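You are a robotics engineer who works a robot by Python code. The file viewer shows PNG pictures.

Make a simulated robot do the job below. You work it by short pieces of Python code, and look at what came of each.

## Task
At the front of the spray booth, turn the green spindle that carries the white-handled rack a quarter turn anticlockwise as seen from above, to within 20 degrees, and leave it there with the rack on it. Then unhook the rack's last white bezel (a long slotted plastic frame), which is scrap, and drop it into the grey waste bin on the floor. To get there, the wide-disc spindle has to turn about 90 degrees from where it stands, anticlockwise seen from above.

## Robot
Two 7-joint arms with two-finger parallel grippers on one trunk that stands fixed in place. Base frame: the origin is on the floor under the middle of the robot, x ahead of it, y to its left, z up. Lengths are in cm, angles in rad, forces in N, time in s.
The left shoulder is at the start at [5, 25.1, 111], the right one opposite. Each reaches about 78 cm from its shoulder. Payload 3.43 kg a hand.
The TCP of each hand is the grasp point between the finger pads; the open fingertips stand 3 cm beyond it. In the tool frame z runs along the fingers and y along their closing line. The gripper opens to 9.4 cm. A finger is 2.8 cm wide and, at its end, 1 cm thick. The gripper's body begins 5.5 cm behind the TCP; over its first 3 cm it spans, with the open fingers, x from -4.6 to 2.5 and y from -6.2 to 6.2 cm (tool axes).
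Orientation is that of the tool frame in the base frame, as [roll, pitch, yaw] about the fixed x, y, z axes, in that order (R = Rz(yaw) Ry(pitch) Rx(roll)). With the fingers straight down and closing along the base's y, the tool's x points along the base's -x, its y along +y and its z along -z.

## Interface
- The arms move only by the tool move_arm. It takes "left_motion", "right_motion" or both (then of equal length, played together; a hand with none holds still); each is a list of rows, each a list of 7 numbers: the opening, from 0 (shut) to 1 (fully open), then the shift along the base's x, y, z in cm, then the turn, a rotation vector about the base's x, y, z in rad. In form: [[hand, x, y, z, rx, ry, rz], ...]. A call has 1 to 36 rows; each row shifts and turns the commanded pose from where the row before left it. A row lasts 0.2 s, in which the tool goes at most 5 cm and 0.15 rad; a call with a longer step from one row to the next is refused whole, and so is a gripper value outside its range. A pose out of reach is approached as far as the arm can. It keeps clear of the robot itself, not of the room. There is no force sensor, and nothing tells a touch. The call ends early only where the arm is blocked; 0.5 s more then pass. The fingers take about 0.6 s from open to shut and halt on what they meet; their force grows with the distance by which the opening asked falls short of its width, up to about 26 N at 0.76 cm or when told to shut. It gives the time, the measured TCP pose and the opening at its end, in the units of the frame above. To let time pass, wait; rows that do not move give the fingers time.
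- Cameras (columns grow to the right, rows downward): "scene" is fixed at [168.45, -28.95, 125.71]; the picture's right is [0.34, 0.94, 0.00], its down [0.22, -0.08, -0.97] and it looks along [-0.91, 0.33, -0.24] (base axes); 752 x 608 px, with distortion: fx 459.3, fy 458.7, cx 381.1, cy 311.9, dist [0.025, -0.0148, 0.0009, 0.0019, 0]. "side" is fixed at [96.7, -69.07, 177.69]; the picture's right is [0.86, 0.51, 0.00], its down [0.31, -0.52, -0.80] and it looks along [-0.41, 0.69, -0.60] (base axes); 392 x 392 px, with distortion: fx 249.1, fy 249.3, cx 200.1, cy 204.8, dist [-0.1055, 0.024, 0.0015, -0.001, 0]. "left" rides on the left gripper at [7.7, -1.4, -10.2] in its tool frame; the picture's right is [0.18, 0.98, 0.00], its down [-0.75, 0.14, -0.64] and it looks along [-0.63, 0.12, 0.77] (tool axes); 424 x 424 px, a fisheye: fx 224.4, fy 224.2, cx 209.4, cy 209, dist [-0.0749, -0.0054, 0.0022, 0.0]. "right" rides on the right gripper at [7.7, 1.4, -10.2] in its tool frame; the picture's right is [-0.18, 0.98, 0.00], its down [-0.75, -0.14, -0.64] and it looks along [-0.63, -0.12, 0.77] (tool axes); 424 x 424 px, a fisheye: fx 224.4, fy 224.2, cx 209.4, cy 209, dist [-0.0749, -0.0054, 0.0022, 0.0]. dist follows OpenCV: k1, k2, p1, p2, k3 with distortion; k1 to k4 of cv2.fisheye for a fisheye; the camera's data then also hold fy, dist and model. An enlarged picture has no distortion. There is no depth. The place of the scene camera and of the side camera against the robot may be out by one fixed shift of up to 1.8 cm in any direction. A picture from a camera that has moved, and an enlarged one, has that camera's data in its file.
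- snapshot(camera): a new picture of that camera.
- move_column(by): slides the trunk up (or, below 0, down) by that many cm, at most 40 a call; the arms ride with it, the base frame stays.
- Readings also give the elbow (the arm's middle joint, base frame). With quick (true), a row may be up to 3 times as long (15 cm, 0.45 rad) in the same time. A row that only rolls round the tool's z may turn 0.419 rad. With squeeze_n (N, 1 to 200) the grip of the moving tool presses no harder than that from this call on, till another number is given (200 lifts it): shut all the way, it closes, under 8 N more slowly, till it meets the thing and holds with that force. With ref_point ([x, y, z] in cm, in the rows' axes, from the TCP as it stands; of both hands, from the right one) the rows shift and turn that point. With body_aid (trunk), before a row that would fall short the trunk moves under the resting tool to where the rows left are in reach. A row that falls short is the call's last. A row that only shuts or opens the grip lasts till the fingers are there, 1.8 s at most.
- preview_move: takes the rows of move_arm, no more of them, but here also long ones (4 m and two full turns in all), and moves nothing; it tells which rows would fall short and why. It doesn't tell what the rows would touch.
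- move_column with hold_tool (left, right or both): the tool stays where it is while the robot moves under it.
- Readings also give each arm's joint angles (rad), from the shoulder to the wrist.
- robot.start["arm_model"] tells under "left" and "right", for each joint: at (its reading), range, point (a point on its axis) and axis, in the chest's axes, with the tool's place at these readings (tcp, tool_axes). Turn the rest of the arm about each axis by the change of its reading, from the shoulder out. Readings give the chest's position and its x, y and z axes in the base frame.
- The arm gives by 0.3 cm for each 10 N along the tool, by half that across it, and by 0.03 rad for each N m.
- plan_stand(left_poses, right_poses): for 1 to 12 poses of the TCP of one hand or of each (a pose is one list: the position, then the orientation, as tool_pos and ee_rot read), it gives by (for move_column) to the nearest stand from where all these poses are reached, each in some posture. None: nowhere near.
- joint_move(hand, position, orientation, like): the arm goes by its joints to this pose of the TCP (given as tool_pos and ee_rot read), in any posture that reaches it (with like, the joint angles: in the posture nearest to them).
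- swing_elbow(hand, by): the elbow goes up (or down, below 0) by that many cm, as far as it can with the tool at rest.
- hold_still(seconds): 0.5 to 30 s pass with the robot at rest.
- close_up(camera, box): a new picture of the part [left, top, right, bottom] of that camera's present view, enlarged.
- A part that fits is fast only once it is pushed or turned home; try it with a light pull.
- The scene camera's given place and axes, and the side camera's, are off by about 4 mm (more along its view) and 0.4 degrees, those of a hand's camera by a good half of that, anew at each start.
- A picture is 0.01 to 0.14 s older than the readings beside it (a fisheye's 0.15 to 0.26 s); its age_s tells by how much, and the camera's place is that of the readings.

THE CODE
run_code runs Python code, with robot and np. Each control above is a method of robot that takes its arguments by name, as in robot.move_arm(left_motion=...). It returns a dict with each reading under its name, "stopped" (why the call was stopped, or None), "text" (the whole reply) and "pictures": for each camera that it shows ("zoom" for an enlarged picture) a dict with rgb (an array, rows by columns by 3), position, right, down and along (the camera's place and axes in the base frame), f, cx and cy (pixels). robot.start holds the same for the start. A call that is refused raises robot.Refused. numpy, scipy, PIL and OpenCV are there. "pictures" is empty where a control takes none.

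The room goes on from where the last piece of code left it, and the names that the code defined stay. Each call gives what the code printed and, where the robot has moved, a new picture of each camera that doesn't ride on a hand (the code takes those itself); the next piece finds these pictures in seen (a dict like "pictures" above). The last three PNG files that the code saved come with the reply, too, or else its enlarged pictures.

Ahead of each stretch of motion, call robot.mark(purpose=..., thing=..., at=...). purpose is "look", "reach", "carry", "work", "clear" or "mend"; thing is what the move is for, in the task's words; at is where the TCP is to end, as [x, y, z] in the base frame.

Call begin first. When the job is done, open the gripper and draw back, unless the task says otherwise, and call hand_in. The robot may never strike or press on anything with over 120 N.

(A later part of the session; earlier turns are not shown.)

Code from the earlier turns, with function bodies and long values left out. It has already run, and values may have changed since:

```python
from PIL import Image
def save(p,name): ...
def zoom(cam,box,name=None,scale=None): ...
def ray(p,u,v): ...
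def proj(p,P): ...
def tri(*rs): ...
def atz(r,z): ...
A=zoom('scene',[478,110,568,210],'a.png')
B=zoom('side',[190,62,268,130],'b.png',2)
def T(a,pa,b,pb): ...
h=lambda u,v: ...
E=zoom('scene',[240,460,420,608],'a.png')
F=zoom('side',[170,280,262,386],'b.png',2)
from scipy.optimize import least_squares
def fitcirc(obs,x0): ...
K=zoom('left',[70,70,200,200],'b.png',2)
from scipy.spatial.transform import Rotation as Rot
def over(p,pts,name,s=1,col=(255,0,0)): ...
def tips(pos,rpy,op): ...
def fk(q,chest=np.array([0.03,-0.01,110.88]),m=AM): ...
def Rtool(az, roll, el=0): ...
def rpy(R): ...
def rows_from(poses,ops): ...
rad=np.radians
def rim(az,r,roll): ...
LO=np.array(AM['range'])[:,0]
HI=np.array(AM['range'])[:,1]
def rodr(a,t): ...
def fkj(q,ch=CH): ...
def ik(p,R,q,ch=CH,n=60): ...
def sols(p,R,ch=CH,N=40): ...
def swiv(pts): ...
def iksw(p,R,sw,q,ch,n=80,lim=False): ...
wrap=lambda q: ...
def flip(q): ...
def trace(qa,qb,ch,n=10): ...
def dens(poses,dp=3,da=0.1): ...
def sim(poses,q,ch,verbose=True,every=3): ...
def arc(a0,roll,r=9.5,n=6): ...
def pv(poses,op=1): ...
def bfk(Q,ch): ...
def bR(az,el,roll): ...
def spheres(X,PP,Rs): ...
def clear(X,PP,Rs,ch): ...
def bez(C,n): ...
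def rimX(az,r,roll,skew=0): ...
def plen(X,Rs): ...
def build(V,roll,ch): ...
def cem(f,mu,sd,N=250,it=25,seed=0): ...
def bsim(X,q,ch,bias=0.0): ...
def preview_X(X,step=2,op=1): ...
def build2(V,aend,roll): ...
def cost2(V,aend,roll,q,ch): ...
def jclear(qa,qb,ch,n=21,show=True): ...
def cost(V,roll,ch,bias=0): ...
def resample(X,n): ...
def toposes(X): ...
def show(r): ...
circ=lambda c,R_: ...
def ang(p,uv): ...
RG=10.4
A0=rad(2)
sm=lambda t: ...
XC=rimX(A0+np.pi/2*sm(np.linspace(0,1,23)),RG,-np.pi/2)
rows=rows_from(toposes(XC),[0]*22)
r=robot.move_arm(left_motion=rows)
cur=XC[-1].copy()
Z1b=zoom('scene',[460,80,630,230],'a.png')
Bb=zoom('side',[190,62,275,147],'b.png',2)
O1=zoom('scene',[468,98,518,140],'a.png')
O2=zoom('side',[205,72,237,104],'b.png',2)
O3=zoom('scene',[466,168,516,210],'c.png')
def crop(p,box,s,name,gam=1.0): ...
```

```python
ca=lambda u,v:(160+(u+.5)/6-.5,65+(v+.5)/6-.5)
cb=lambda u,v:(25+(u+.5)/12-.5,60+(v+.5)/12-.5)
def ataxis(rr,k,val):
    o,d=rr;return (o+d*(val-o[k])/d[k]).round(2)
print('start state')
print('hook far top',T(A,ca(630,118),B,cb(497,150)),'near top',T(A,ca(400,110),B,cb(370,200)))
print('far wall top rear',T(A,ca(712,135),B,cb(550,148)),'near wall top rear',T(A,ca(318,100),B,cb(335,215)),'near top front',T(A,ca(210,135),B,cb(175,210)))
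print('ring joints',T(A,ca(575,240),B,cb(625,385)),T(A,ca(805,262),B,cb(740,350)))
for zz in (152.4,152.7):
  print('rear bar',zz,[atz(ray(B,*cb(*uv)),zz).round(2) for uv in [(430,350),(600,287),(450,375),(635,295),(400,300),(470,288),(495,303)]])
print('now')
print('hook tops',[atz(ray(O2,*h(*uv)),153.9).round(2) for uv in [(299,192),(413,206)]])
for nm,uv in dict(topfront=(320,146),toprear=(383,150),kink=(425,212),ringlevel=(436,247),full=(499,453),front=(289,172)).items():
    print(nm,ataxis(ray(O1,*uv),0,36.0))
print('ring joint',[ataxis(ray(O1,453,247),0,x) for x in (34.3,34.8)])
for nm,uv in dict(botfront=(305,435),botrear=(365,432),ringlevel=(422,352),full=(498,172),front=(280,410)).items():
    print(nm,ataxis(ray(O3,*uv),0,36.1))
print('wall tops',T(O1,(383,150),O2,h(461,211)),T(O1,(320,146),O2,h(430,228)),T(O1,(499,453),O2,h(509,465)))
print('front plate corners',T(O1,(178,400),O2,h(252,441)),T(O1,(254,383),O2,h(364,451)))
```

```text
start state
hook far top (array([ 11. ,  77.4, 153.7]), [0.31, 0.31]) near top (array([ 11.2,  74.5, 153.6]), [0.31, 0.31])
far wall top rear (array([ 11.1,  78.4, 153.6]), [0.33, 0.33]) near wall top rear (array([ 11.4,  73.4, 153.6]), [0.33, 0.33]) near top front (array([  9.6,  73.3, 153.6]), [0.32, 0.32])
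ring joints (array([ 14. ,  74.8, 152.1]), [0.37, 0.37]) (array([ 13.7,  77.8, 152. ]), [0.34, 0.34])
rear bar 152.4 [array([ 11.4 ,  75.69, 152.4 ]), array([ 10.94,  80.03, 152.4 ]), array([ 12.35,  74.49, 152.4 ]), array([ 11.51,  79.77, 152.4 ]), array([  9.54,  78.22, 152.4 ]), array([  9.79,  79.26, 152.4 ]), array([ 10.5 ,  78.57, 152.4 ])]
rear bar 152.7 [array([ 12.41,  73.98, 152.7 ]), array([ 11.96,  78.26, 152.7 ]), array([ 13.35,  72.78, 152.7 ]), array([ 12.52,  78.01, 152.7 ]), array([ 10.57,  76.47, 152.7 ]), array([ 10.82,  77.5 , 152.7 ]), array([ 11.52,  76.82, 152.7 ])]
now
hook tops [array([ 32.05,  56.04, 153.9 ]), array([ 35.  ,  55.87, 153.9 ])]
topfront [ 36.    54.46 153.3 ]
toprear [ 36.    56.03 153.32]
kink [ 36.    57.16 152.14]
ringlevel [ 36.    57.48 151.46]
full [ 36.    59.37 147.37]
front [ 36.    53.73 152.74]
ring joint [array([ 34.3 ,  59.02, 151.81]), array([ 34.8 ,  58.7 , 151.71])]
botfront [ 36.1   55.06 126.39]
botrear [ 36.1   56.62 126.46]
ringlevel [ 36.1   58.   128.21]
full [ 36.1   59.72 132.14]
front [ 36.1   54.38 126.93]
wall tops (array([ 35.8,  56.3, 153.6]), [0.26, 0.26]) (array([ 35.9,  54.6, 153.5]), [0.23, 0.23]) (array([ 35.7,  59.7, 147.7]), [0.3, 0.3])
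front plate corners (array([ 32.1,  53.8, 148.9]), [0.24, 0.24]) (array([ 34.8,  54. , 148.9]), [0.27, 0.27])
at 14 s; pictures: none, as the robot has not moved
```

```python
qn=np.array(r['left_joint angles']);CHn=np.array(r['chest position'])
AZB=rad(93.5);nb=np.array([np.cos(AZB),np.sin(AZB),0]);FB=np.array([34.1,54.0,140.3])
pre=np.r_[FB-8.5*nb,AZB,0,0]
def build3(V):
    N=len(V);C=np.concatenate([np.tile(cur,(N,1,1)),np.tile(cur+[0,-9,0,-.15,0,0],(N,1,1)),V.reshape(N,3,6),np.tile(pre,(N,1,1))],1)
    A1=bez(C,44);A2=np.tile(np.array([pre+np.r_[nb*d+[0,0,z],0,0,0] for d,z in [(3,0),(6,0),(9,0),(11,0),(10,3),(6,3),(2,3)]]),(N,1,1))
    return np.concatenate([A1,A2],1)
def cost3(V):
    X=build3(V);QQ,PP,EE,Rs=bsim(X,qn,CHn);lp,la=plen(X[:,:44],Rs[:,:44])
    m=np.minimum(QQ-LO,HI-QQ);cl=clear(X,PP,Rs,CHn);dq=np.abs(np.diff(QQ,axis=1)).max(2)
    c=lp/25+la*0.8+3*np.maximum(0.12-m,0).max(1).sum(1)+np.maximum(0.15-m[:,43:],0).max(1).sum(1)*5+50*EE.max(1)+np.maximum(4-cl[0][:,:44],0).max(1)+np.maximum(4.5-cl[1],0).max(1)+np.maximum(3-cl[2],0).max(1)+np.maximum(3-cl[3],0).max(1)+10*np.maximum(dq.max(1)-0.15,0)
    return c,X,QQ,PP,lp,la,cl,EE
outs=[]
for mu in (np.array([42,48,108,.8,.4,-1.5, 46,34,135,.9,1.0,-1.2, 32,36,146,1.5,.6,-.5]),np.array([42,48,108,.8,.6,-2.0, 46,38,130,.8,1.2,-1.8, 34,38,144,1.5,.8,-.8])):
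    b3=cem(lambda V:cost3(V)[0],mu,np.array([5,5,5,.3,.3,.4]*3),N=250,it=30,seed=1)
    c,X3,QQ,PP,lp,la,cl,EE=cost3(b3[1][None]);outs.append(b3)
    print(c,lp,la,EE.max(),b3[1].round(2),[float(a.min().round(1)) for a in cl])
    for k in list(range(0,51,4))+[50]: print('  ',X3[0,k].round(2),QQ[0,k].round(2),PP[0,k,3].round(0),[float(a[0,k].round(0)) for a in cl])
    print(preview_X(X3[0]))
```

```text
[73.96934361] [52.23913169] [1.99952026] 1.2673554797341255 [ 25.45  72.06 108.78   1.44  -1.45  -1.29  28.62  26.9  105.42   2.16   0.67  -0.67  27.26  50.   135.2    1.25   0.17  -0.94] [-1.4, 4.3, 3.0, 10.0]
   [ 33.16  66.56 100.1    1.61   0.    -1.57] [ 1.27  1.54 -1.62  1.87  0.01 -1.93 -2.78] [  8.  55. 110.] [13.0, 5.0, 3.0, 30.0]
   [ 32.63  63.81 100.71   1.55  -0.09  -1.55] [ 1.3   1.59 -1.6   2.01  0.08 -1.95 -2.84] [  6.  55. 110.] [13.0, 4.0, 3.0, 27.0]
   [ 31.5   62.13 102.13   1.54  -0.24  -1.48] [ 1.37  1.65 -1.53  2.12  0.25 -1.96 -2.98] [  5.  55. 111.] [14.0, 7.0, 3.0, 26.0]
   [ 30.27  59.89 104.07   1.56  -0.34  -1.37] [ 0.56  1.73 -0.65  2.2   0.52 -1.99 -3.  ] [  4.  55. 115.] [11.0, 9.0, 5.0, 24.0]
   [ 29.25  56.64 106.55   1.6   -0.35  -1.24] [ 0.08  1.95 -0.19  2.27  0.82 -2.01 -2.9 ] [  6.  54. 120.] [8.0, 10.0, 9.0, 22.0]
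   [ 28.59  52.72 109.77   1.64  -0.27  -1.11] [-0.11  2.24 -0.02  2.33  1.09 -2.01 -2.82] [  9.  49. 128.] [7.0, 13.0, 13.0, 18.0]
   [ 28.36  48.93 113.94   1.66  -0.13  -0.97] [-0.17  2.51  0.07  2.36  1.3  -2.01 -2.84] [ 11.  43. 134.] [7.0, 18.0, 18.0, 15.0]
   [ 28.57  46.14 119.16   1.65   0.02  -0.84] [-0.09  2.57  0.06  2.39  1.23 -2.01 -3.  ] [  9.  41. 135.] [4.0, 23.0, 23.0, 13.0]
   [ 29.24  44.93 125.28   1.6    0.11  -0.7 ] [-0.07  2.57  0.01  2.45  1.1  -2.01 -3.  ] [  9.  41. 136.] [5.0, 25.0, 27.0, 13.0]
   [ 30.46  45.26 131.76   1.55   0.13  -0.52] [ 0.06  2.57  0.04  2.51  1.19 -2.01 -3.  ] [ 14.  41. 134.] [5.0, 28.0, 27.0, 11.0]
   [ 32.43  46.04 137.5    1.55   0.07  -0.28] [ 0.06  2.57  0.05  2.51  1.23 -2.01 -3.  ] [ 14.  41. 134.] [4.0, 28.0, 26.0, 11.0]
   [ 34.44  48.51 140.3    1.63   0.     0.  ] [-0.25  2.57  0.33  2.33  1.7  -2.01 -3.  ] [ 15.  41. 134.] [2.0, 29.0, 24.0, 11.0]
   [ 34.01  55.5  143.3    1.63   0.     0.  ] [-0.37  2.57  0.21  2.41  1.26 -2.01 -3.  ] [ 11.  41. 135.] [-1.0, 24.0, 17.0, 11.0]
   [ 34.5   47.51 143.3    1.63   0.     0.  ] [-0.25  2.57  0.36  2.35  1.76 -2.01 -3.  ] [ 13.  41. 135.] [3.0, 29.0, 25.0, 11.0]
left hand would fall short: row 13, 14, 15, 16, 17, 18, 19, 20, 21, 22, 23, 24, 25 (row 13: joint 2, 6 at its end (1 is at the shoulder); short by 1.6 cm and 0.052 rad; another posture of the arm reaches the last pose; with body_aid the robot looks for a place from which the rows are in reach)
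[68.78458936] [55.26956639] [3.70976193] 0.8231334999094192 [ 40.32  49.51 107.3    0.65   0.66  -1.15  46.17  34.71 127.33   0.74   2.25  -1.53  21.35  48.18 138.59   1.47   1.26  -1.35] [-1.4, -5.5, 3.0, 9.7]
   [ 33.16  66.56 100.1    1.61   0.    -1.57] [ 1.27  1.54 -1.62  1.87  0.01 -1.93 -2.78] [  8.  55. 110.] [13.0, 5.0, 3.0, 30.0]
   [ 33.71  62.41 100.76   1.49   0.06  -1.54] [ 1.26  1.54 -1.64  2.01 -0.09 -1.99 -2.82] [  8.  55. 110.] [13.0, 3.0, 3.0, 27.0]
   [ 35.    58.25 102.8    1.33   0.23  -1.49] [ 1.11  1.53 -1.55  2.12 -0.34 -2.01 -2.92] [  8.  55. 109.] [14.0, 4.0, 4.0, 23.0]
   [ 36.47  54.15 106.19   1.17   0.47  -1.43] [ 1.54  1.5  -2.05  2.15 -0.65 -2.01 -3.  ] [  9.  55. 109.] [13.0, 4.0, 7.0, 22.0]
   [ 37.56  50.39 110.7    1.05   0.76  -1.39] [ 2.21  1.43 -2.57  2.11 -0.88 -2.01 -3.  ] [ 10.  54. 111.] [10.0, 3.0, 13.0, 23.0]
   [ 37.83  47.27 116.02   0.99   1.02  -1.36] [ 2.36  1.31 -2.57  2.02 -1.06 -2.01 -3.  ] [ 11.  54. 112.] [10.0, 4.0, 16.0, 26.0]
   [ 37.05  45.13 121.71   1.01   1.21  -1.31] [ 2.18  1.35 -2.57  1.86 -1.23 -1.94 -3.  ] [ 12.  54. 114.] [4.0, 8.0, 16.0, 26.0]
   [ 35.29  44.13 127.32   1.09   1.27  -1.23] [ 2.39  1.45 -2.57  1.78 -1.37 -1.73 -3.  ] [ 10.  54. 116.] [2.0, 19.0, 20.0, 25.0]
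   [ 33.03  44.23 132.39   1.23   1.16  -1.07] [ 2.87  1.95 -2.51  1.9  -1.77 -0.96 -3.  ] [  2.  54. 104.] [2.0, 9.0, 13.0, 23.0]
   [ 31.28  45.06 136.48   1.4    0.87  -0.82] [ 2.97  2.57 -1.95  2.37 -2.43  0.05 -3.  ] [ 2. 43. 87.] [2.0, -5.0, 21.0, 19.0]
   [ 31.62  45.8  139.24   1.55   0.42  -0.42] [ 2.97  1.71 -1.92  2.51 -2.86  1.65 -2.37] [  4.  53. 100.] [4.0, 4.0, 21.0, 17.0]
   [ 34.44  48.51 140.3    1.63   0.     0.  ] [ 2.97  0.61 -2.57  1.72 -2.21  2.01 -1.62] [ 10.  45. 132.] [2.0, 29.0, 24.0, 14.0]
   [ 34.01  55.5  143.3    1.63   0.     0.  ] [ 2.96  0.8  -2.47  1.49 -2.54  2.   -1.97] [ 10.  46. 132.] [-1.0, 29.0, 17.0, 21.0]
   [ 34.5   47.51 143.3    1.63   0.     0.  ] [ 2.97  0.54 -2.57  1.44 -2.24  2.01 -1.83] [ 11.  38. 137.] [3.0, 33.0, 25.0, 13.0]
left hand would fall short: row 6, 7, 8, 9, 10, 11, 12, 13, 14, 15, 16, 17, 18, 19, 20, 21, 22, 23, 24, 25 (row 6: joint 6, 7 at its end (1 is at the shoulder); short by 2.1 cm and 0.105 rad; another posture of the arm reaches the last pose; with body_aid the robot looks for a place from which the rows are in reach)
at 14 s; pictures: scene, side
```

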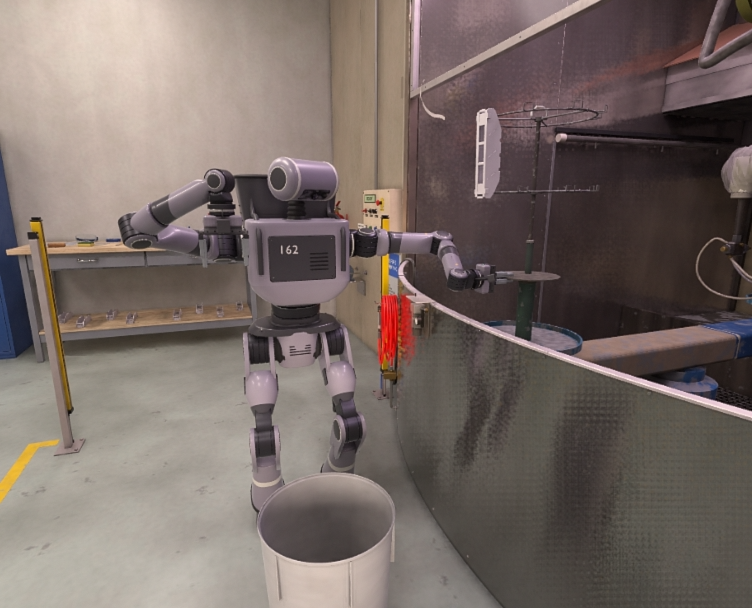

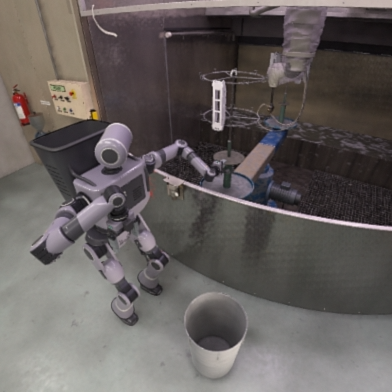

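```python
end=np.array([36,53,104,rad(60),0,-np.pi/2-0.05])
Xr=bez(np.array([[cur,cur+[0.3,-7,0,-.15,0,0],end]]),60)[0]
Xr=resample(Xr,8)
QQ,PP,EE,Rs=bsim(Xr[None],qn,CHn);print(QQ[0].round(2),[c.min().round(1) for c in clear(Xr[None],PP,Rs,CHn)])
qb,e,pts=iksw(pre[:3],Rtool(AZB,0),rad(5),np.array([1.48,0,0,1.8,-1.5,-1.58,-0.07]),CHn);print(qb.round(2),jclear(QQ[0,-1],qb,CHn))
rows=[[0.6,0,0,0,0,0,0]]+rows_from(toposes(Xr),[.7,.8,.9,1,1,1,1,1])
t=robot.preview_move(left_motion=rows)['text'];print(t)
if t.startswith('every'):
    robot.mark(purpose='clear',thing='green spindle',at=end[:3].tolist())
    r=robot.move_arm(left_motion=rows);show(r);cur=end.copy()
    print(jclear(np.array(r['left_joint angles']),qb,CHn))
```

```text
[[ 1.27  1.54 -1.62  1.87  0.01 -1.93 -2.78]
 [ 1.27  1.54 -1.63  1.9   0.01 -1.94 -2.78]
 [ 1.27  1.55 -1.63  1.98 -0.01 -1.96 -2.78]
 [ 1.27  1.56 -1.63  2.09 -0.05 -1.98 -2.79]
 [ 1.27  1.58 -1.63  2.21 -0.09 -1.96 -2.81]
 [ 1.28  1.59 -1.62  2.29 -0.13 -1.92 -2.84]
 [ 1.29  1.61 -1.61  2.35 -0.15 -1.87 -2.85]
 [ 1.29  1.62 -1.6   2.38 -0.15 -1.84 -2.86]
 [ 1.3   1.63 -1.6   2.39 -0.16 -1.83 -2.87]] [np.float64(13.3), np.float64(3.3), np.float64(3.4), np.float64(17.9)]
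    [ 36.  53. 104.] [0.5  0.87 0.  ] elb [  5.  55. 111.] [14.0, 7.0, 11.0, 18.0]
    [ 41.  50. 111.] [0.57 0.8  0.2 ] elb [ 10.  55. 110.] [9.0, 13.0, 18.0, 19.0]
    [ 44.  46. 119.] [0.55 0.74 0.38] elb [ 14.  54. 109.] [5.0, 14.0, 16.0, 19.0]
    [ 44.  43. 126.] [0.47 0.71 0.52] elb [ 18.  52. 109.] [5.0, 13.0, 15.0, 20.0]
    [ 43.  41. 132.] [0.35 0.72 0.6 ] elb [ 22.  50. 109.] [6.0, 13.0, 15.0, 20.0]
    [ 41.  40. 137.] [0.23 0.76 0.61] elb [ 25.  47. 109.] [7.0, 13.0, 16.0, 19.0]
    [ 38.  41. 140.] [0.11 0.82 0.56] elb [ 28.  44. 109.] [7.0, 14.0, 19.0, 19.0]
    [ 36.  42. 142.] [0.02 0.89 0.45] elb [ 31.  40. 110.] [7.0, 14.0, 22.0, 18.0]
    [ 34.  43. 143.] [-0.03  0.95  0.31] elb [ 33.  36. 110.] [6.0, 16.0, 26.0, 18.0]
    [ 34.  45. 142.] [-0.06  0.99  0.16] elb [ 34.  32. 111.] [5.0, 18.0, 27.0, 18.0]
    [ 35.  46. 140.] [-0.06  1.    0.  ] elb [ 35.  28. 112.] [5.0, 21.0, 27.0, 18.0]
[ 1.53  0.11 -0.06  1.65 -1.53 -1.64 -0.03] ([4.5, 6.5, 10.6, 17.5], np.float64(10.4), np.float64(51.0))
every row is in reach
None
{'time': 16.6, 'left_tool_pos': [36.04, 52.87, 104.18], 'left_ee_rot': [-1.571, -0.049, -0.522], 'left_opening': 9.39, 'left_joint angles': [1.248, 1.623, -1.552, 2.388, -0.154, -1.831, -2.868], 'left_elbow': [5.55, 54.75, 110.97], 'chest position': [-0.03, -0.01, 110.75]}
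    [ 36.  53. 104.] [ 0.5   0.87 -0.  ] elb [  5.  55. 111.] [13.0, 6.0, 11.0, 18.0]
    [ 41.  50. 111.] [0.56 0.8  0.2 ] elb [ 10.  55. 110.] [9.0, 13.0, 18.0, 19.0]
    [ 44.  46. 118.] [0.55 0.75 0.37] elb [ 14.  53. 109.] [5.0, 13.0, 16.0, 19.0]
    [ 44.  43. 126.] [0.47 0.72 0.51] elb [ 18.  52. 108.] [5.0, 13.0, 15.0, 20.0]
    [ 43.  42. 132.] [0.36 0.73 0.58] elb [ 22.  50. 108.] [6.0, 13.0, 15.0, 20.0]
    [ 41.  41. 137.] [0.23 0.77 0.59] elb [ 25.  47. 108.] [7.0, 13.0, 16.0, 19.0]
    [ 38.  41. 140.] [0.11 0.83 0.54] elb [ 28.  44. 109.] [7.0, 13.0, 19.0, 19.0]
    [ 36.  42. 142.] [0.03 0.9  0.44] elb [ 31.  40. 109.] [6.0, 14.0, 22.0, 18.0]
    [ 34.  44. 142.] [-0.03  0.95  0.31] elb [ 33.  36. 110.] [6.0, 15.0, 26.0, 18.0]
    [ 34.  45. 142.] [-0.06  0.99  0.15] elb [ 34.  32. 111.] [5.0, 18.0, 27.0, 18.0]
    [ 35.  46. 140.] [-0.06  1.    0.  ] elb [ 35.  28. 112.] [5.0, 21.0, 27.0, 18.0]
([4.4, 6.5, 10.6, 17.5], np.float64(10.3), np.float64(50.0))
at 17 s; pictures: scene, side
```

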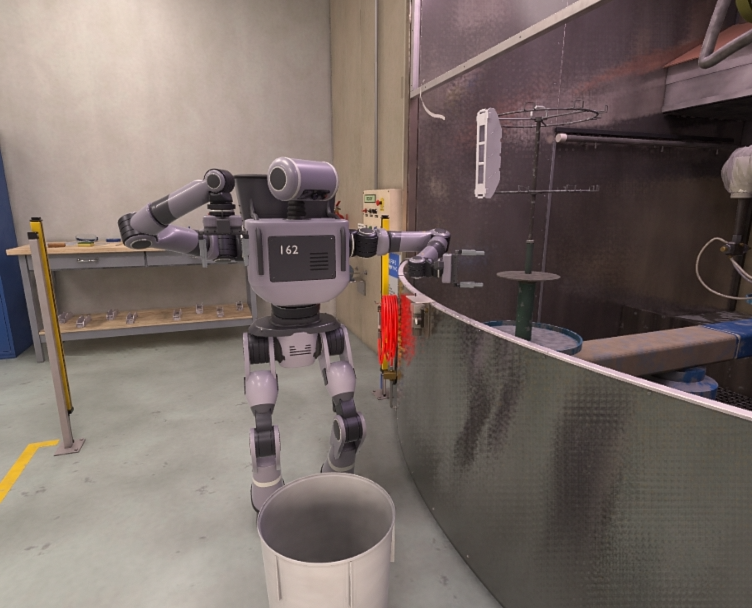

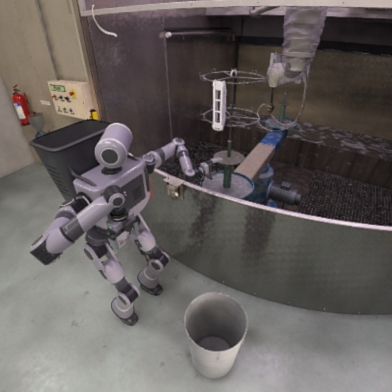

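```python
pre=np.r_[FB-10*nb,AZB,0,0]
qb,e,pts=iksw(pre[:3],Rtool(AZB,0),rad(3),qb,CHn);print(qb.round(2),jclear(np.array(r['left_joint angles']),qb,CHn,show=False))
assert (Rot.from_euler('xyz',[0,np.pi/2,AZB])*Rtool(AZB,0).inv()).magnitude()<1e-6
robot.mark(purpose='reach',thing='white bezel',at=(FB+2.5*nb).round(1).tolist())
r=robot.joint_move(hand='left',position=pre[:3].tolist(),orientation=[0,np.pi/2,float(AZB)],like=qb.tolist());show(r);cur=pre.copy();print(cur)
L3=robot.snapshot(camera='left')['pictures']['left']
tb=np.array([-nb[1],nb[0],0])
bz=np.array([FB+tb*s*2.5+[0,0,z] for s in(-1,1) for z in (-13,-9,-3,0,3,9,13)])
over(L3,bz,'a.png',2)
Z1c=zoom('scene',[420,90,560,210],'b.png')
Bc=zoom('side',[175,62,260,147],'c.png',2)
```

```text
[ 1.53  0.04 -0.04  1.65 -1.6  -1.61 -0.03] ([5.0, 6.5, 10.6, 16.8], np.float64(10.3), np.float64(51.0))
None
{'time': 20.4, 'left_tool_pos': [34.68, 44.07, 140.35], 'left_ee_rot': [-2.144, 1.568, -0.514], 'left_opening': 9.39, 'left_joint angles': [1.541, 0.03, -0.03, 1.635, -1.604, -1.602, -0.035], 'left_elbow': [35.01, 26.0, 111.5], 'chest position': [-0.08, -0.02, 110.36]}
[ 34.7104854   44.01865202 140.3          1.63188285   0.           0.        ]
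at 20 s; pictures: scene, side, a.png, b.png, c.png
```

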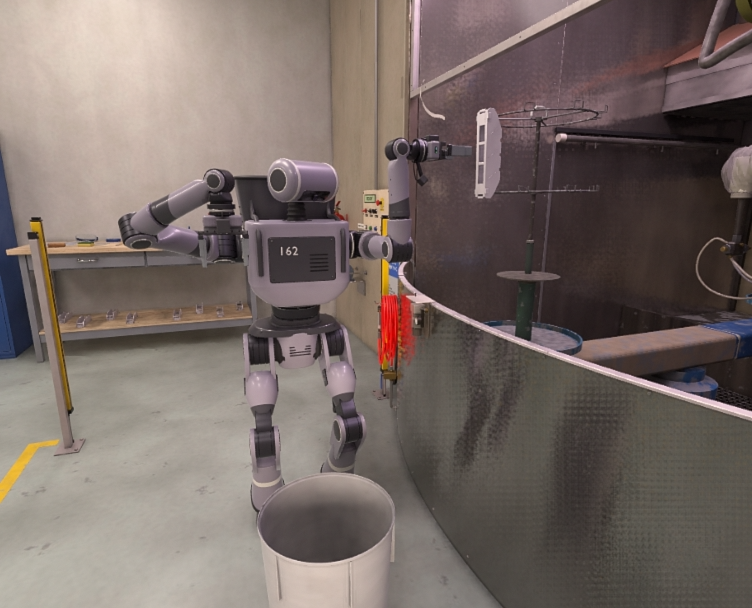

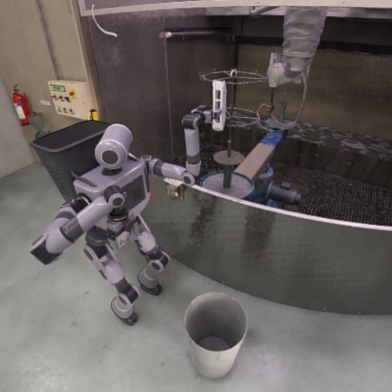

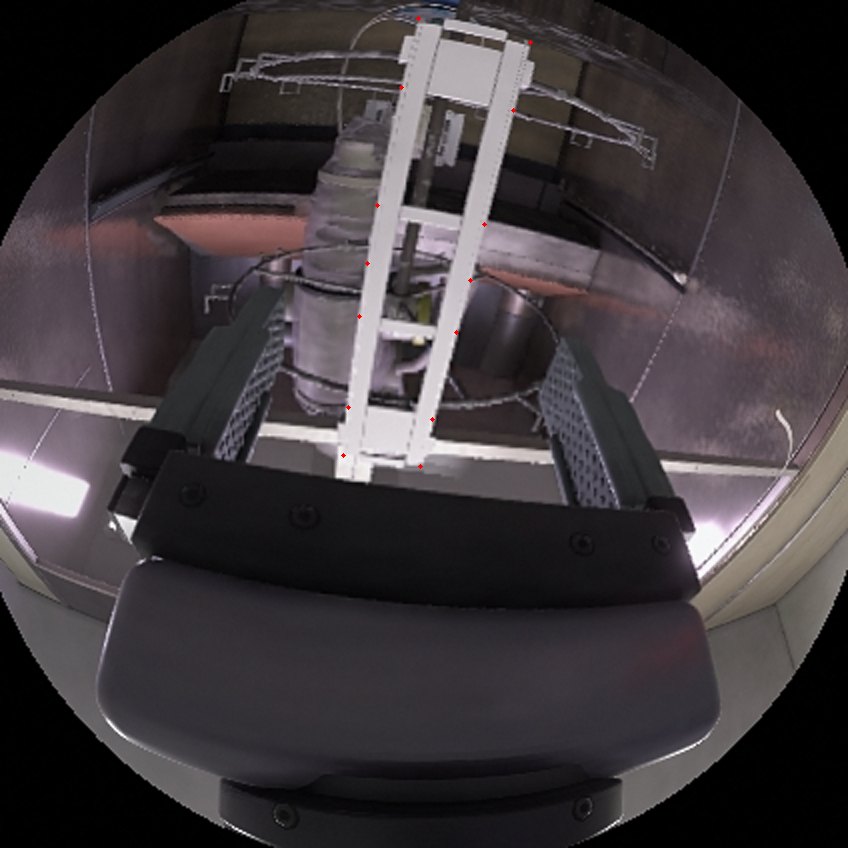

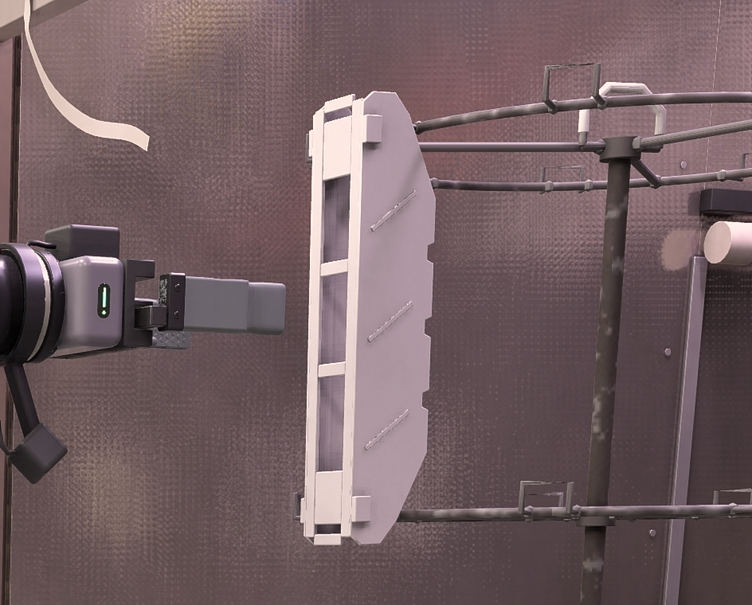

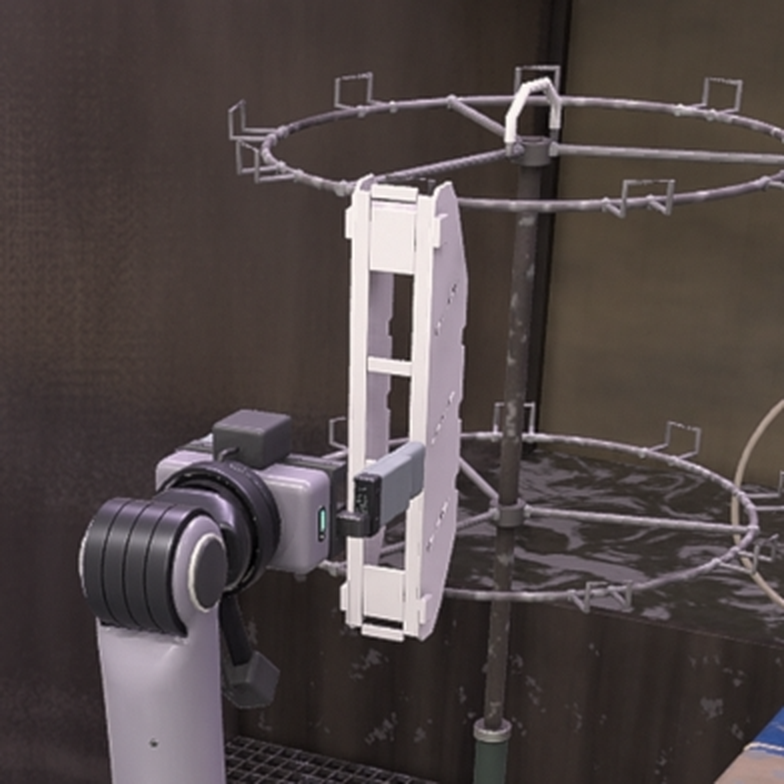

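```python
N5=zoom('left',[130,5,300,245]);over(N5,bz,'a.png',2)
print('bar upper',tri(ray(L3,*h(408,330)),ray(Z1c,333,268)),'bar lower',tri(ray(L3,*h(431,219)),ray(Z1c,331,370)))
for uv in [(369,262),(468,279),(403,87),(512,109),(350,407),(431,419)]:
    P=ataxis(ray(L3,*h(*uv)),1,54.0);print(P,((P-FB)@tb).round(2))
tp=tips(r['left_tool_pos'],r['left_ee_rot'],9.4);print(proj(Z1c,tp).round(0),tp.round(1))
print(T(Z1c,(333,268),Bc,h(390,367)))
```

```text
bar upper (array([ 34.1175094 ,  53.47888721, 143.32734318]), [0.05, 0.05]) bar lower (array([ 34.10997888,  53.68015257, 137.33496238]), [0.17, 0.17])
[ 36.52  54.   140.21] -2.42
[ 31.65  54.   140.33] 2.45
[ 36.5   54.   131.28] -2.4
[ 31.63  54.   131.25] 2.47
[ 36.49  54.   149.15] -2.39
[ 31.65  54.   149.41] 2.45
[[288. 281.]
 [298. 279.]
 [204. 297.]
 [195. 299.]
 [286. 330.]
 [296. 329.]
 [202. 343.]
 [194. 345.]] [[ 39.2  47.3 141.8]
 [ 40.2  47.4 141.8]
 [ 29.8  46.8 141.7]
 [ 28.8  46.7 141.7]
 [ 39.2  47.3 139. ]
 [ 40.2  47.4 139. ]
 [ 29.8  46.8 138.9]
 [ 28.8  46.7 138.9]]
(array([ 33.8,  53.9, 143.6]), [0.29, 0.29])
at 20 s; pictures: a.png
```

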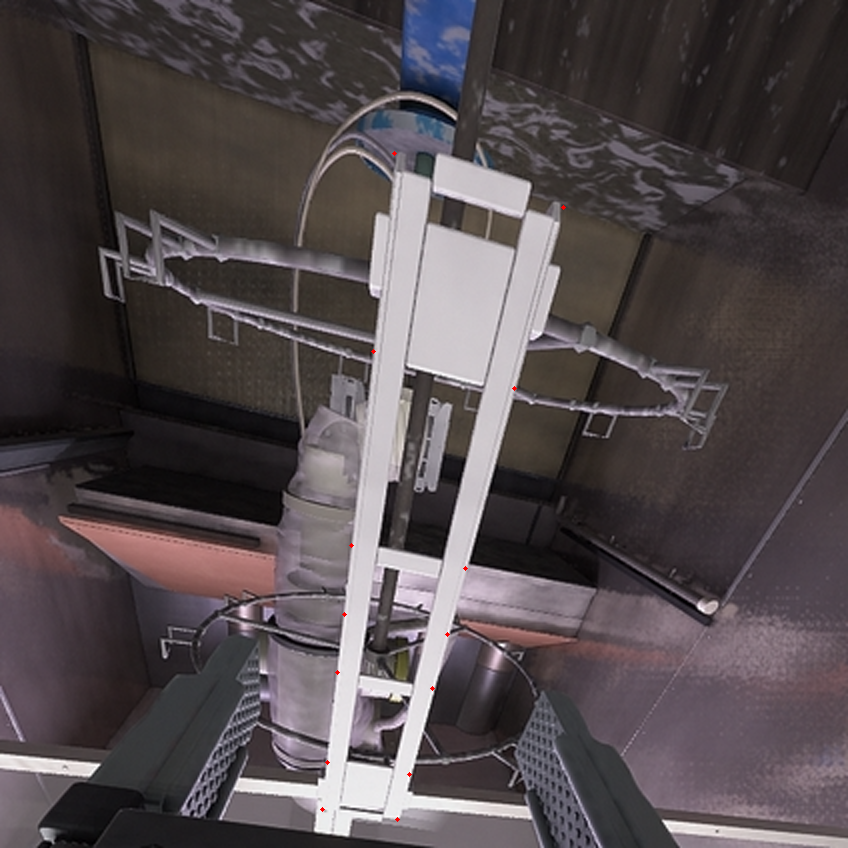

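```python
tg=np.r_[FB+2.3*nb,AZB,0,0]
s=np.array([0,.08,.25,.48,.7,.87,.96,1.0]);Xi=cur+(tg-cur)*s[:,None]
rows=rows_from(toposes(Xi),[1,1,.95,.9,.85,.8,.8])+[[0,0,0,0,0,0,0]]
print(robot.preview_move(left_motion=rows)['text'])
robot.mark(purpose='reach',thing='white bezel',at=tg[:3].round(1).tolist())
r=robot.move_arm(left_motion=rows,squeeze_n=18);show(r);cur=tg.copy();print(cur)
Z1d=zoom('scene',[440,90,580,210],'b.png')
O2b=zoom('side',[205,72,237,104],'c.png',2)
L4=robot.snapshot(camera='left')['pictures']['left'];over(L4,bz,'a.png',2)
```

```text
every row is in reach
None
{'time': 23.7, 'left_tool_pos': [34.01, 56.34, 140.37], 'left_ee_rot': [-2.18, 1.569, -0.548], 'left_opening': 5.61, 'left_joint angles': [1.559, 0.227, 0.171, 1.571, -1.403, -1.405, -0.014], 'left_elbow': [33.77, 32.31, 111.9], 'chest position': [-0.07, -0.02, 110.36]}
[ 33.95958836  56.29571004 140.3          1.63188285   0.           0.        ]
at 24 s; pictures: scene, side, b.png, c.png, a.png
```

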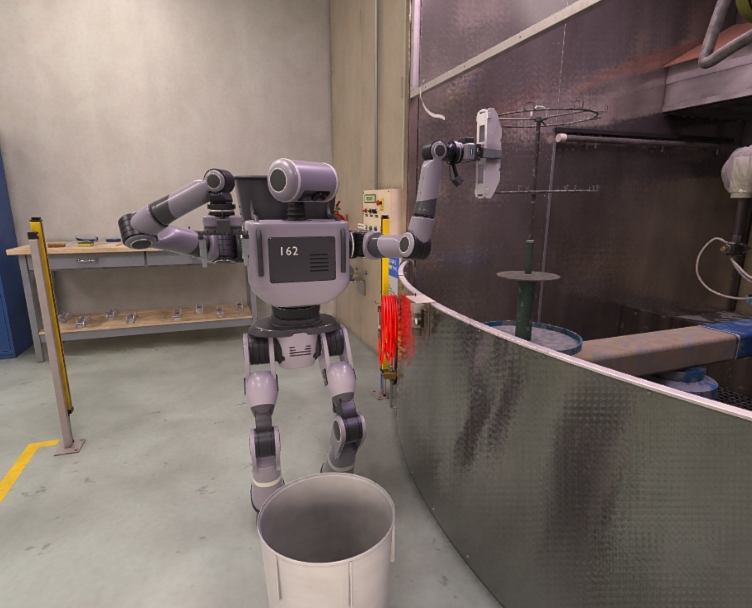

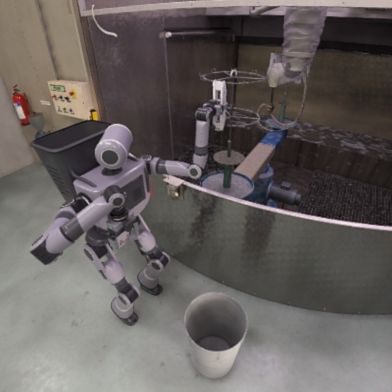

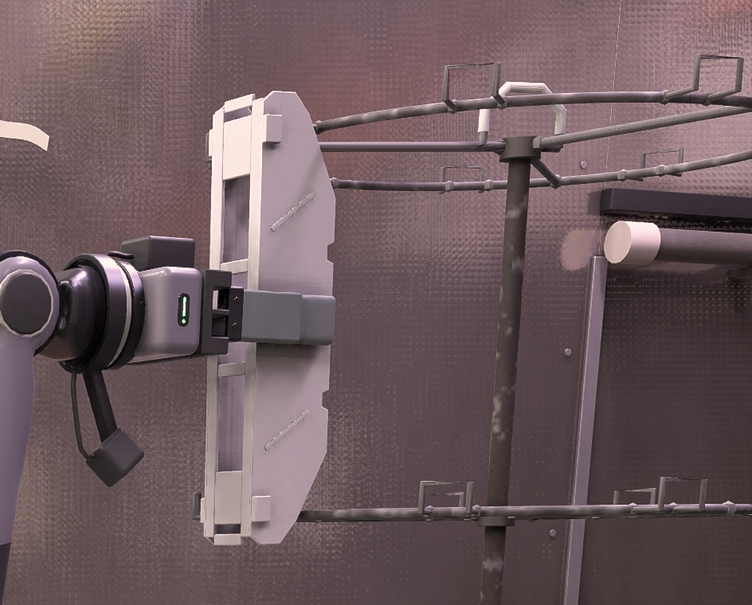

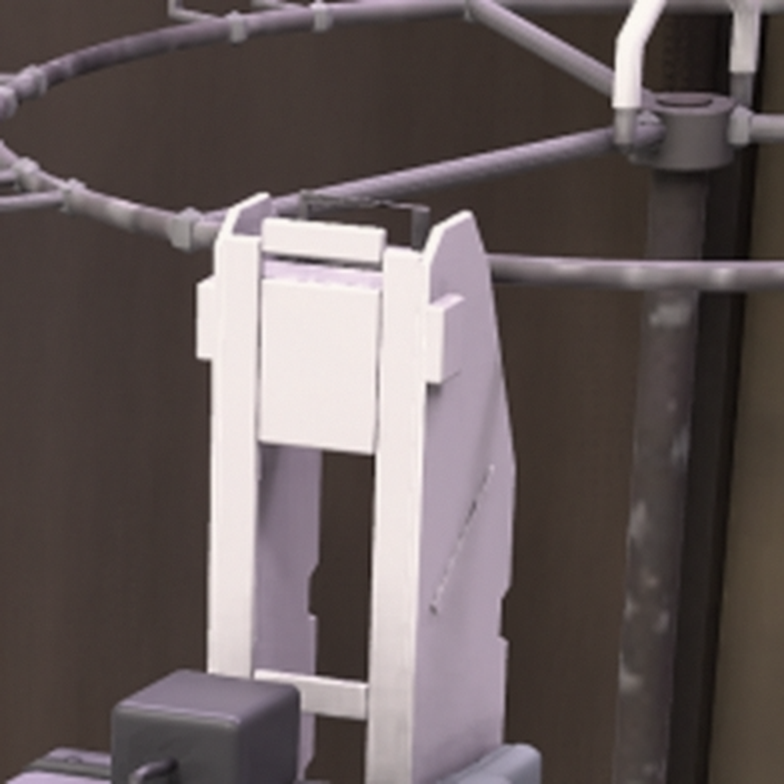

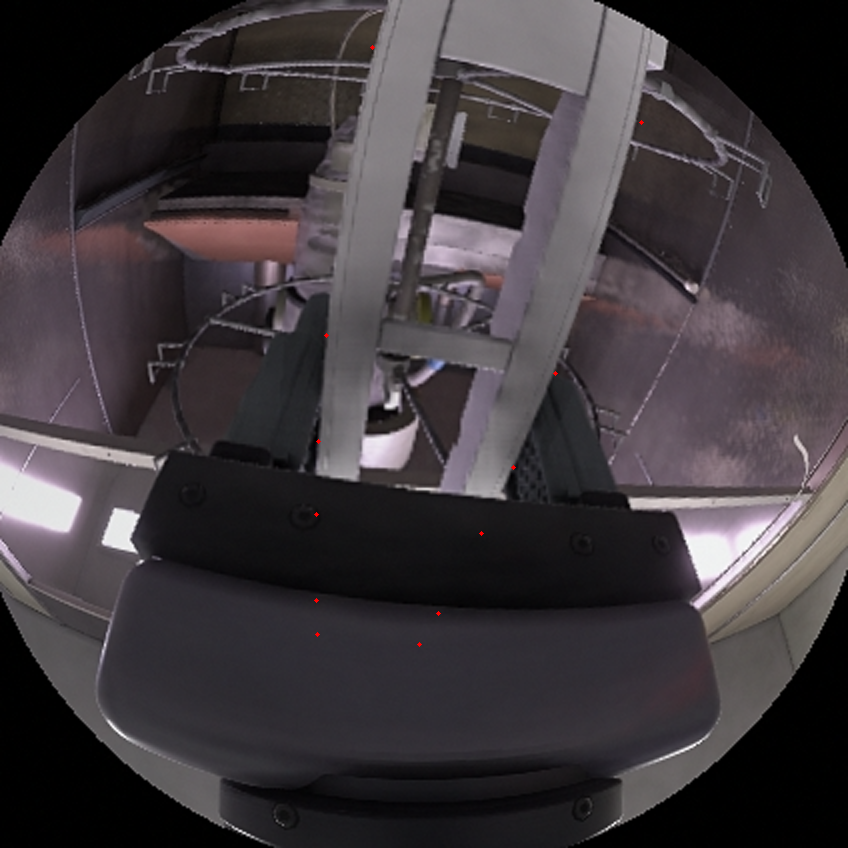

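```python
g=cur.copy()
Xl=np.array([g+np.r_[-nb*d+[0,0,z],0,0,0] for z,d in [(0,0),(0.3,0.03),(0.9,0.12),(1.6,0.28),(2.3,0.5),(2.9,0.8),(3.2,1.0)]])
robot.mark(purpose='work',thing='white bezel (lift it off its hook)',at=Xl[-1,:3].round(1).tolist())
r=robot.move_arm(left_motion=rows_from(toposes(Xl),[0]*6));show(r);cur=Xl[-1].copy();print(cur)
Z1e=zoom('scene',[440,90,580,210],'b.png')
O2c=zoom('side',[205,68,237,100],'c.png',2)
O1c=zoom('scene',[468,92,518,134],'a.png')
```

```text
None
{'time': 25.3, 'left_tool_pos': [34.13, 55.15, 143.6], 'left_ee_rot': [-2.548, 1.569, -0.914], 'left_opening': 5.61, 'left_joint angles': [1.667, 0.211, 0.129, 1.461, -1.436, -1.422, -0.003], 'left_elbow': [33.87, 31.56, 115.24], 'chest position': [-0.06, -0.01, 110.36]}
[ 34.0206369   55.29757524 143.5          1.63188285   0.           0.        ]
at 25 s; pictures: scene, side, b.png, c.png, a.png
```

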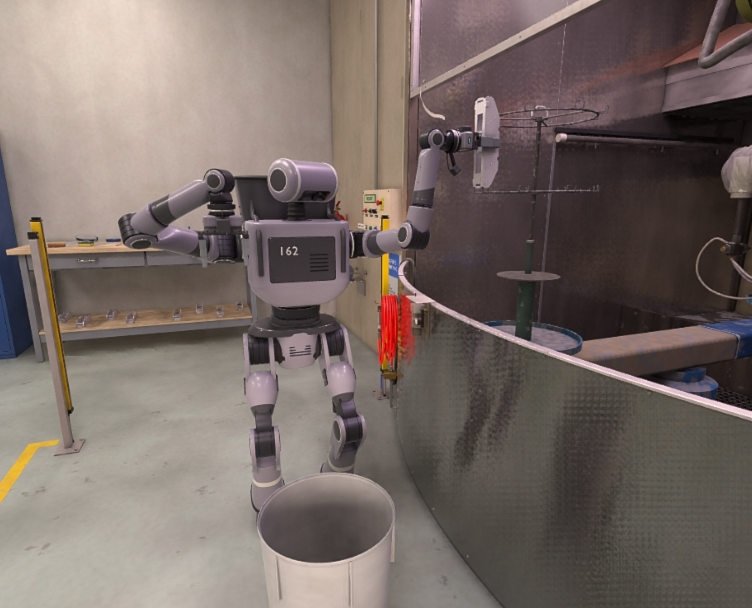

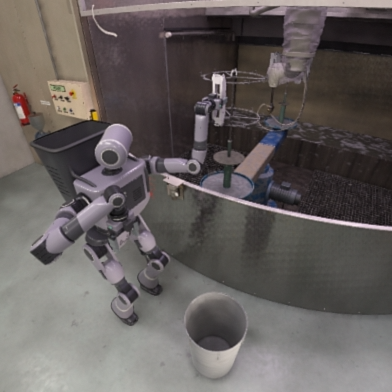

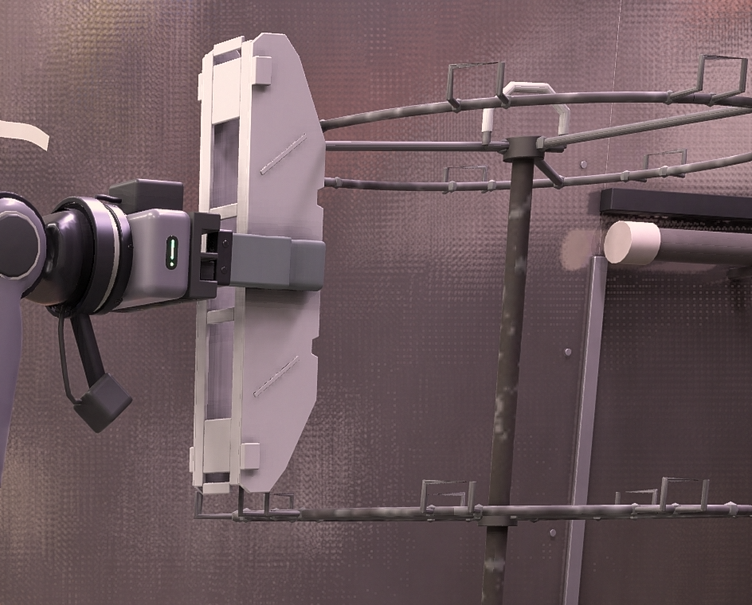

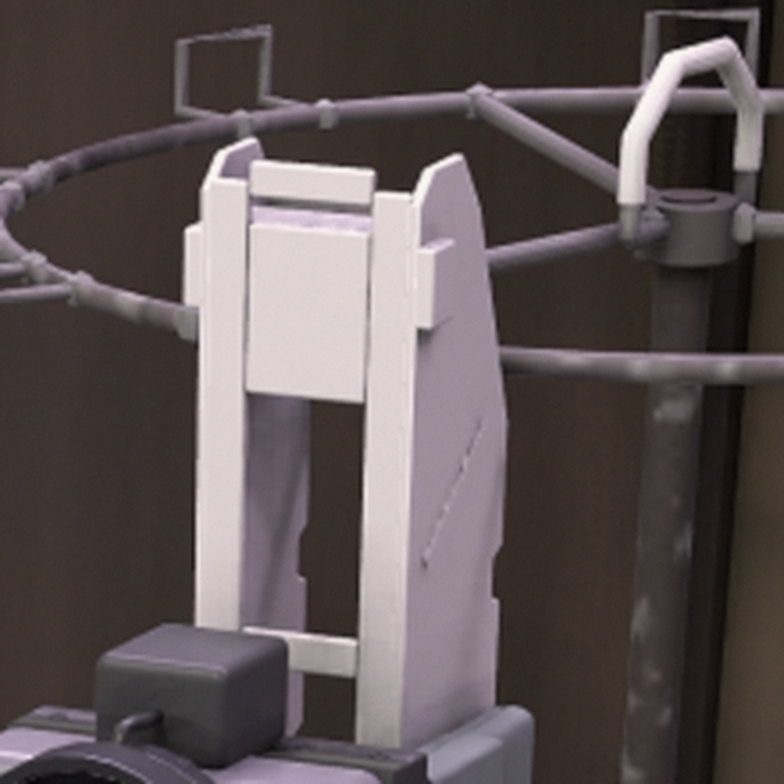

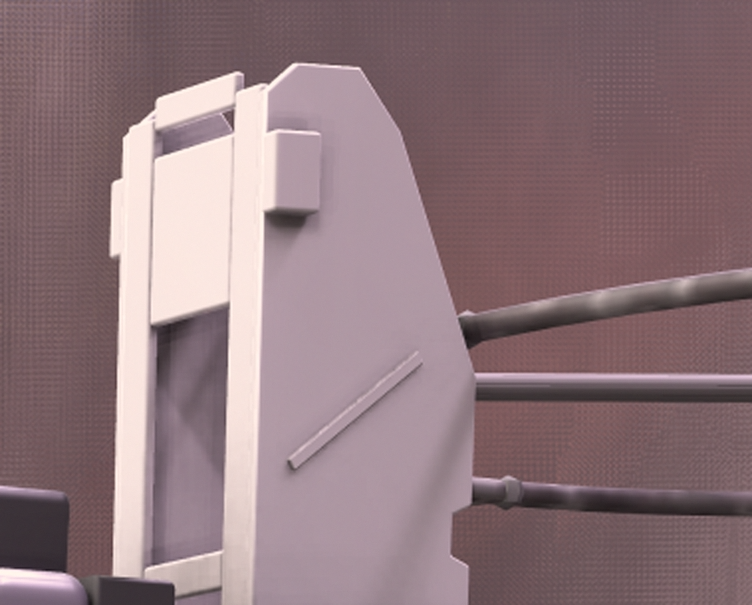

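```python
R5=zoom('right',[170,30,370,230])
over(R5,circ([69.2,-7.1,49.8],16.9),'a.png',2)
obsb=[(K,[h(313,500),h(440,369),h(684,600),h(600,428),h(360,625),h(350,405),h(650,685)]),
      (E,[(78,262),(644,215),(380,52),(320,426),(150,390),(560,348),(185,103),(560,95)]),(F,[h(168,285),h(607,300),h(380,84),h(385,513),h(230,140),h(550,170),h(215,425),h(560,440)])]
print(fitcirc(obsb,[69,-6,50,17]),fitcirc(obsb[:2],[69,-6,50,17]))
for zz in (49,50,51,52):
    P=np.array([atz(ray(K,*uv),zz) for uv in obsb[0][1]]);s_=least_squares(lambda x:np.hypot(*(P[:,:2]-x[:2]).T)-x[2],[69,-6,17]);print(zz,s_.x.round(1))
qn=np.array(r['left_joint angles']);CHn=np.array(r['chest position'])
for endx,endz,az in ((67,88,-25),(67,92,-25),(66,86,-28)):
    out=cur+np.r_[-nb*5,0,0,0]
    endp=np.array([endx,-5,endz,rad(az),0,0])
    Xc=np.vstack([np.linspace(cur,out,6)[:-1],bez(np.array([[out,out+np.r_[-nb*10,0,0,0],[62,25,128,rad(20),0,0],endp+[0,3,14,0.05,0,0],endp]]),50)[0]])
    QQ,PP,EE,Rs=bsim(Xc[None],qn,CHn);print(endp,EE.max(),[c.min().round(1) for c in clear(Xc[None],PP,Rs,CHn)],plen(Xc[None],Rs))
    for k in list(range(0,55,6)): print('  ',Xc[k].round(1),QQ[0,k].round(2),PP[0,k,3].round(0),PP[0,k,5].round(0))
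    print(preview_X(Xc,2,0))
```

```text
(array([68.74, -6.29, 48.82, 16.96]), np.float64(1.4)) (array([68.65, -6.32, 48.77, 16.9 ]), np.float64(1.38))
49 [68.6 -5.8 16.8]
50 [68.1 -5.5 16.6]
51 [67.7 -5.2 16.4]
52 [67.2 -4.8 16.2]
[67.         -5.         88.         -0.43633231  0.          0.        ] 0.0035413301725301 [np.float64(-1.4), np.float64(18.9), np.float64(17.1), np.float64(3.7)] (array([93.10051701]), array([2.06821516]))
   [ 34.   55.3 143.5   1.6   0.    0. ] [ 1.66  0.21  0.13  1.46 -1.43 -1.42 -0.01] [ 34.  32. 115.] [ 35.  36. 143.]
   [ 34.4  49.5 143.5   1.6   0.    0. ] [ 1.65  0.12  0.05  1.51 -1.52 -1.51 -0.02] [ 34.  29. 115.] [ 36.  31. 143.]
   [ 37.4  43.9 141.7   1.5   0.    0. ] [ 1.59 -0.01  0.    1.58 -1.5  -1.57 -0.02] [ 35.  25. 113.] [ 36.  25. 142.]
   [ 42.8  37.2 137.4   1.2   0.    0. ] [ 1.44 -0.17 -0.03  1.69 -1.39 -1.58  0.01] [ 34.  20. 109.] [ 36.  19. 137.]
   [ 49.3  29.5 131.1   0.9   0.    0. ] [ 1.22 -0.31 -0.08  1.8  -1.19 -1.51  0.08] [ 32.  16. 103.] [ 37.  15. 131.]
   [ 55.6  21.1 123.1   0.5   0.    0. ] [ 0.96 -0.38 -0.14  1.85 -0.92 -1.32  0.16] [29. 14. 96.] [ 39.  12. 123.]
   [ 60.8  12.5 114.1   0.1   0.    0. ] [ 0.74 -0.36 -0.21  1.77 -0.63 -1.03  0.22] [25. 14. 91.] [ 42.  10. 114.]
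   [ 64.4   4.6 104.8  -0.2   0.    0. ] [ 0.63 -0.29 -0.28  1.55 -0.39 -0.69  0.25] [23. 16. 89.] [ 46.   8. 105.]
   [66.4 -1.6 95.8 -0.4  0.   0. ] [ 0.63 -0.25 -0.36  1.22 -0.27 -0.34  0.27] [23. 17. 88.] [49.  5. 96.]
   [67.  -5.  88.  -0.4  0.   0. ] [ 0.66 -0.31 -0.32  0.87 -0.3  -0.02  0.27] [24. 15. 89.] [50.  3. 88.]
left hand would fall short: row 27 (row 27: the arm would meet the robot's body; short by 1.6 cm and 0.017 rad; another posture of the arm reaches the last pose; with body_aid the robot looks for a place from which the rows are in reach)
[67.         -5.         92.         -0.43633231  0.          0.        ] 0.003236087862778772 [np.float64(-1.4), np.float64(19.3), np.float64(17.1), np.float64(4.6)] (array([90.41703236]), array([2.06821516]))
   [ 34.   55.3 143.5   1.6   0.    0. ] [ 1.66  0.21  0.13  1.46 -1.43 -1.42 -0.01] [ 34.  32. 115.] [ 35.  36. 143.]
   [ 34.4  49.5 143.5   1.6   0.    0. ] [ 1.65  0.12  0.05  1.51 -1.52 -1.51 -0.02] [ 34.  29. 115.] [ 36.  31. 143.]
   [ 37.4  43.9 141.7   1.5   0.    0. ] [ 1.59 -0.01  0.    1.58 -1.5  -1.57 -0.02] [ 35.  25. 113.] [ 36.  25. 142.]
   [ 42.8  37.2 137.7   1.2   0.    0. ] [ 1.45 -0.17 -0.03  1.68 -1.39 -1.58  0.01] [ 34.  20. 109.] [ 36.  19. 138.]
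   [ 49.3  29.5 131.7   0.9   0.    0. ] [ 1.25 -0.31 -0.08  1.79 -1.19 -1.51  0.07] [ 32.  16. 103.] [ 37.  15. 132.]
   [ 55.6  21.1 124.4   0.5   0.    0. ] [ 1.   -0.39 -0.13  1.83 -0.92 -1.33  0.15] [29. 13. 97.] [ 39.  12. 124.]
   [ 60.8  12.5 116.3   0.1   0.    0. ] [ 0.79 -0.38 -0.19  1.76 -0.62 -1.06  0.19] [26. 14. 93.] [ 42.  10. 116.]
   [ 64.4   4.6 107.8  -0.2   0.    0. ] [ 0.69 -0.32 -0.26  1.56 -0.37 -0.75  0.19] [24. 15. 90.] [ 46.   8. 108.]
   [66.4 -1.6 99.5 -0.4  0.   0. ] [ 0.67 -0.27 -0.34  1.28 -0.2  -0.44  0.19] [24. 16. 89.] [49.  5. 99.]
   [67.  -5.  92.  -0.4  0.   0. ] [ 0.68 -0.29 -0.37  1.01 -0.18 -0.16  0.2 ] [24. 16. 89.] [50.  3. 92.]
every row is in reach
[66.         -5.         86.         -0.48869219  0.          0.        ] 0.003821265456523494 [np.float64(-1.4), np.float64(17.9), np.float64(17.1), np.float64(2.9)] (array([94.14935116]), array([2.12057504]))
   [ 34.   55.3 143.5   1.6   0.    0. ] [ 1.66  0.21  0.13  1.46 -1.43 -1.42 -0.01] [ 34.  32. 115.] [ 35.  36. 143.]
   [ 34.4  49.5 143.5   1.6   0.    0. ] [ 1.65  0.12  0.05  1.51 -1.52 -1.51 -0.02] [ 34.  29. 115.] [ 36.  31. 143.]
   [ 37.4  43.9 141.6   1.5   0.    0. ] [ 1.59 -0.01  0.    1.58 -1.5  -1.57 -0.03] [ 35.  25. 113.] [ 36.  25. 142.]
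   [ 42.8  37.2 137.3   1.2   0.    0. ] [ 1.44 -0.17 -0.03  1.7  -1.39 -1.58  0.  ] [ 34.  20. 109.] [ 36.  19. 137.]
   [ 49.1  29.5 130.7   0.9   0.    0. ] [ 1.21 -0.31 -0.08  1.82 -1.18 -1.51  0.07] [ 32.  16. 102.] [ 37.  15. 131.]
   [ 55.2  21.1 122.5   0.5   0.    0. ] [ 0.93 -0.38 -0.15  1.89 -0.9  -1.32  0.15] [28. 14. 95.] [ 38.  12. 122.]
   [ 60.2  12.5 113.1   0.1   0.    0. ] [ 0.69 -0.35 -0.22  1.81 -0.59 -1.02  0.2 ] [24. 15. 90.] [ 41.  11. 113.]
   [ 63.7   4.6 103.3  -0.2   0.    0. ] [ 0.59 -0.26 -0.3   1.58 -0.32 -0.66  0.22] [22. 17. 88.] [ 45.   8. 103.]
   [65.5 -1.6 93.9 -0.4  0.   0. ] [ 0.6  -0.2  -0.41  1.24 -0.16 -0.3   0.23] [23. 18. 87.] [48.  6. 94.]
   [66.  -5.  86.  -0.5  0.   0. ] [ 0.65 -0.24 -0.43  0.87 -0.15  0.02  0.23] [24. 17. 89.] [49.  4. 86.]
left hand would fall short: row 27 (row 27: the arm would meet the robot's body; short by 0.7 cm and 0.0 rad; another posture of the arm reaches the last pose; with body_aid the robot looks for a place from which the rows are in reach)
at 25 s; pictures: scene, side, a.png
```

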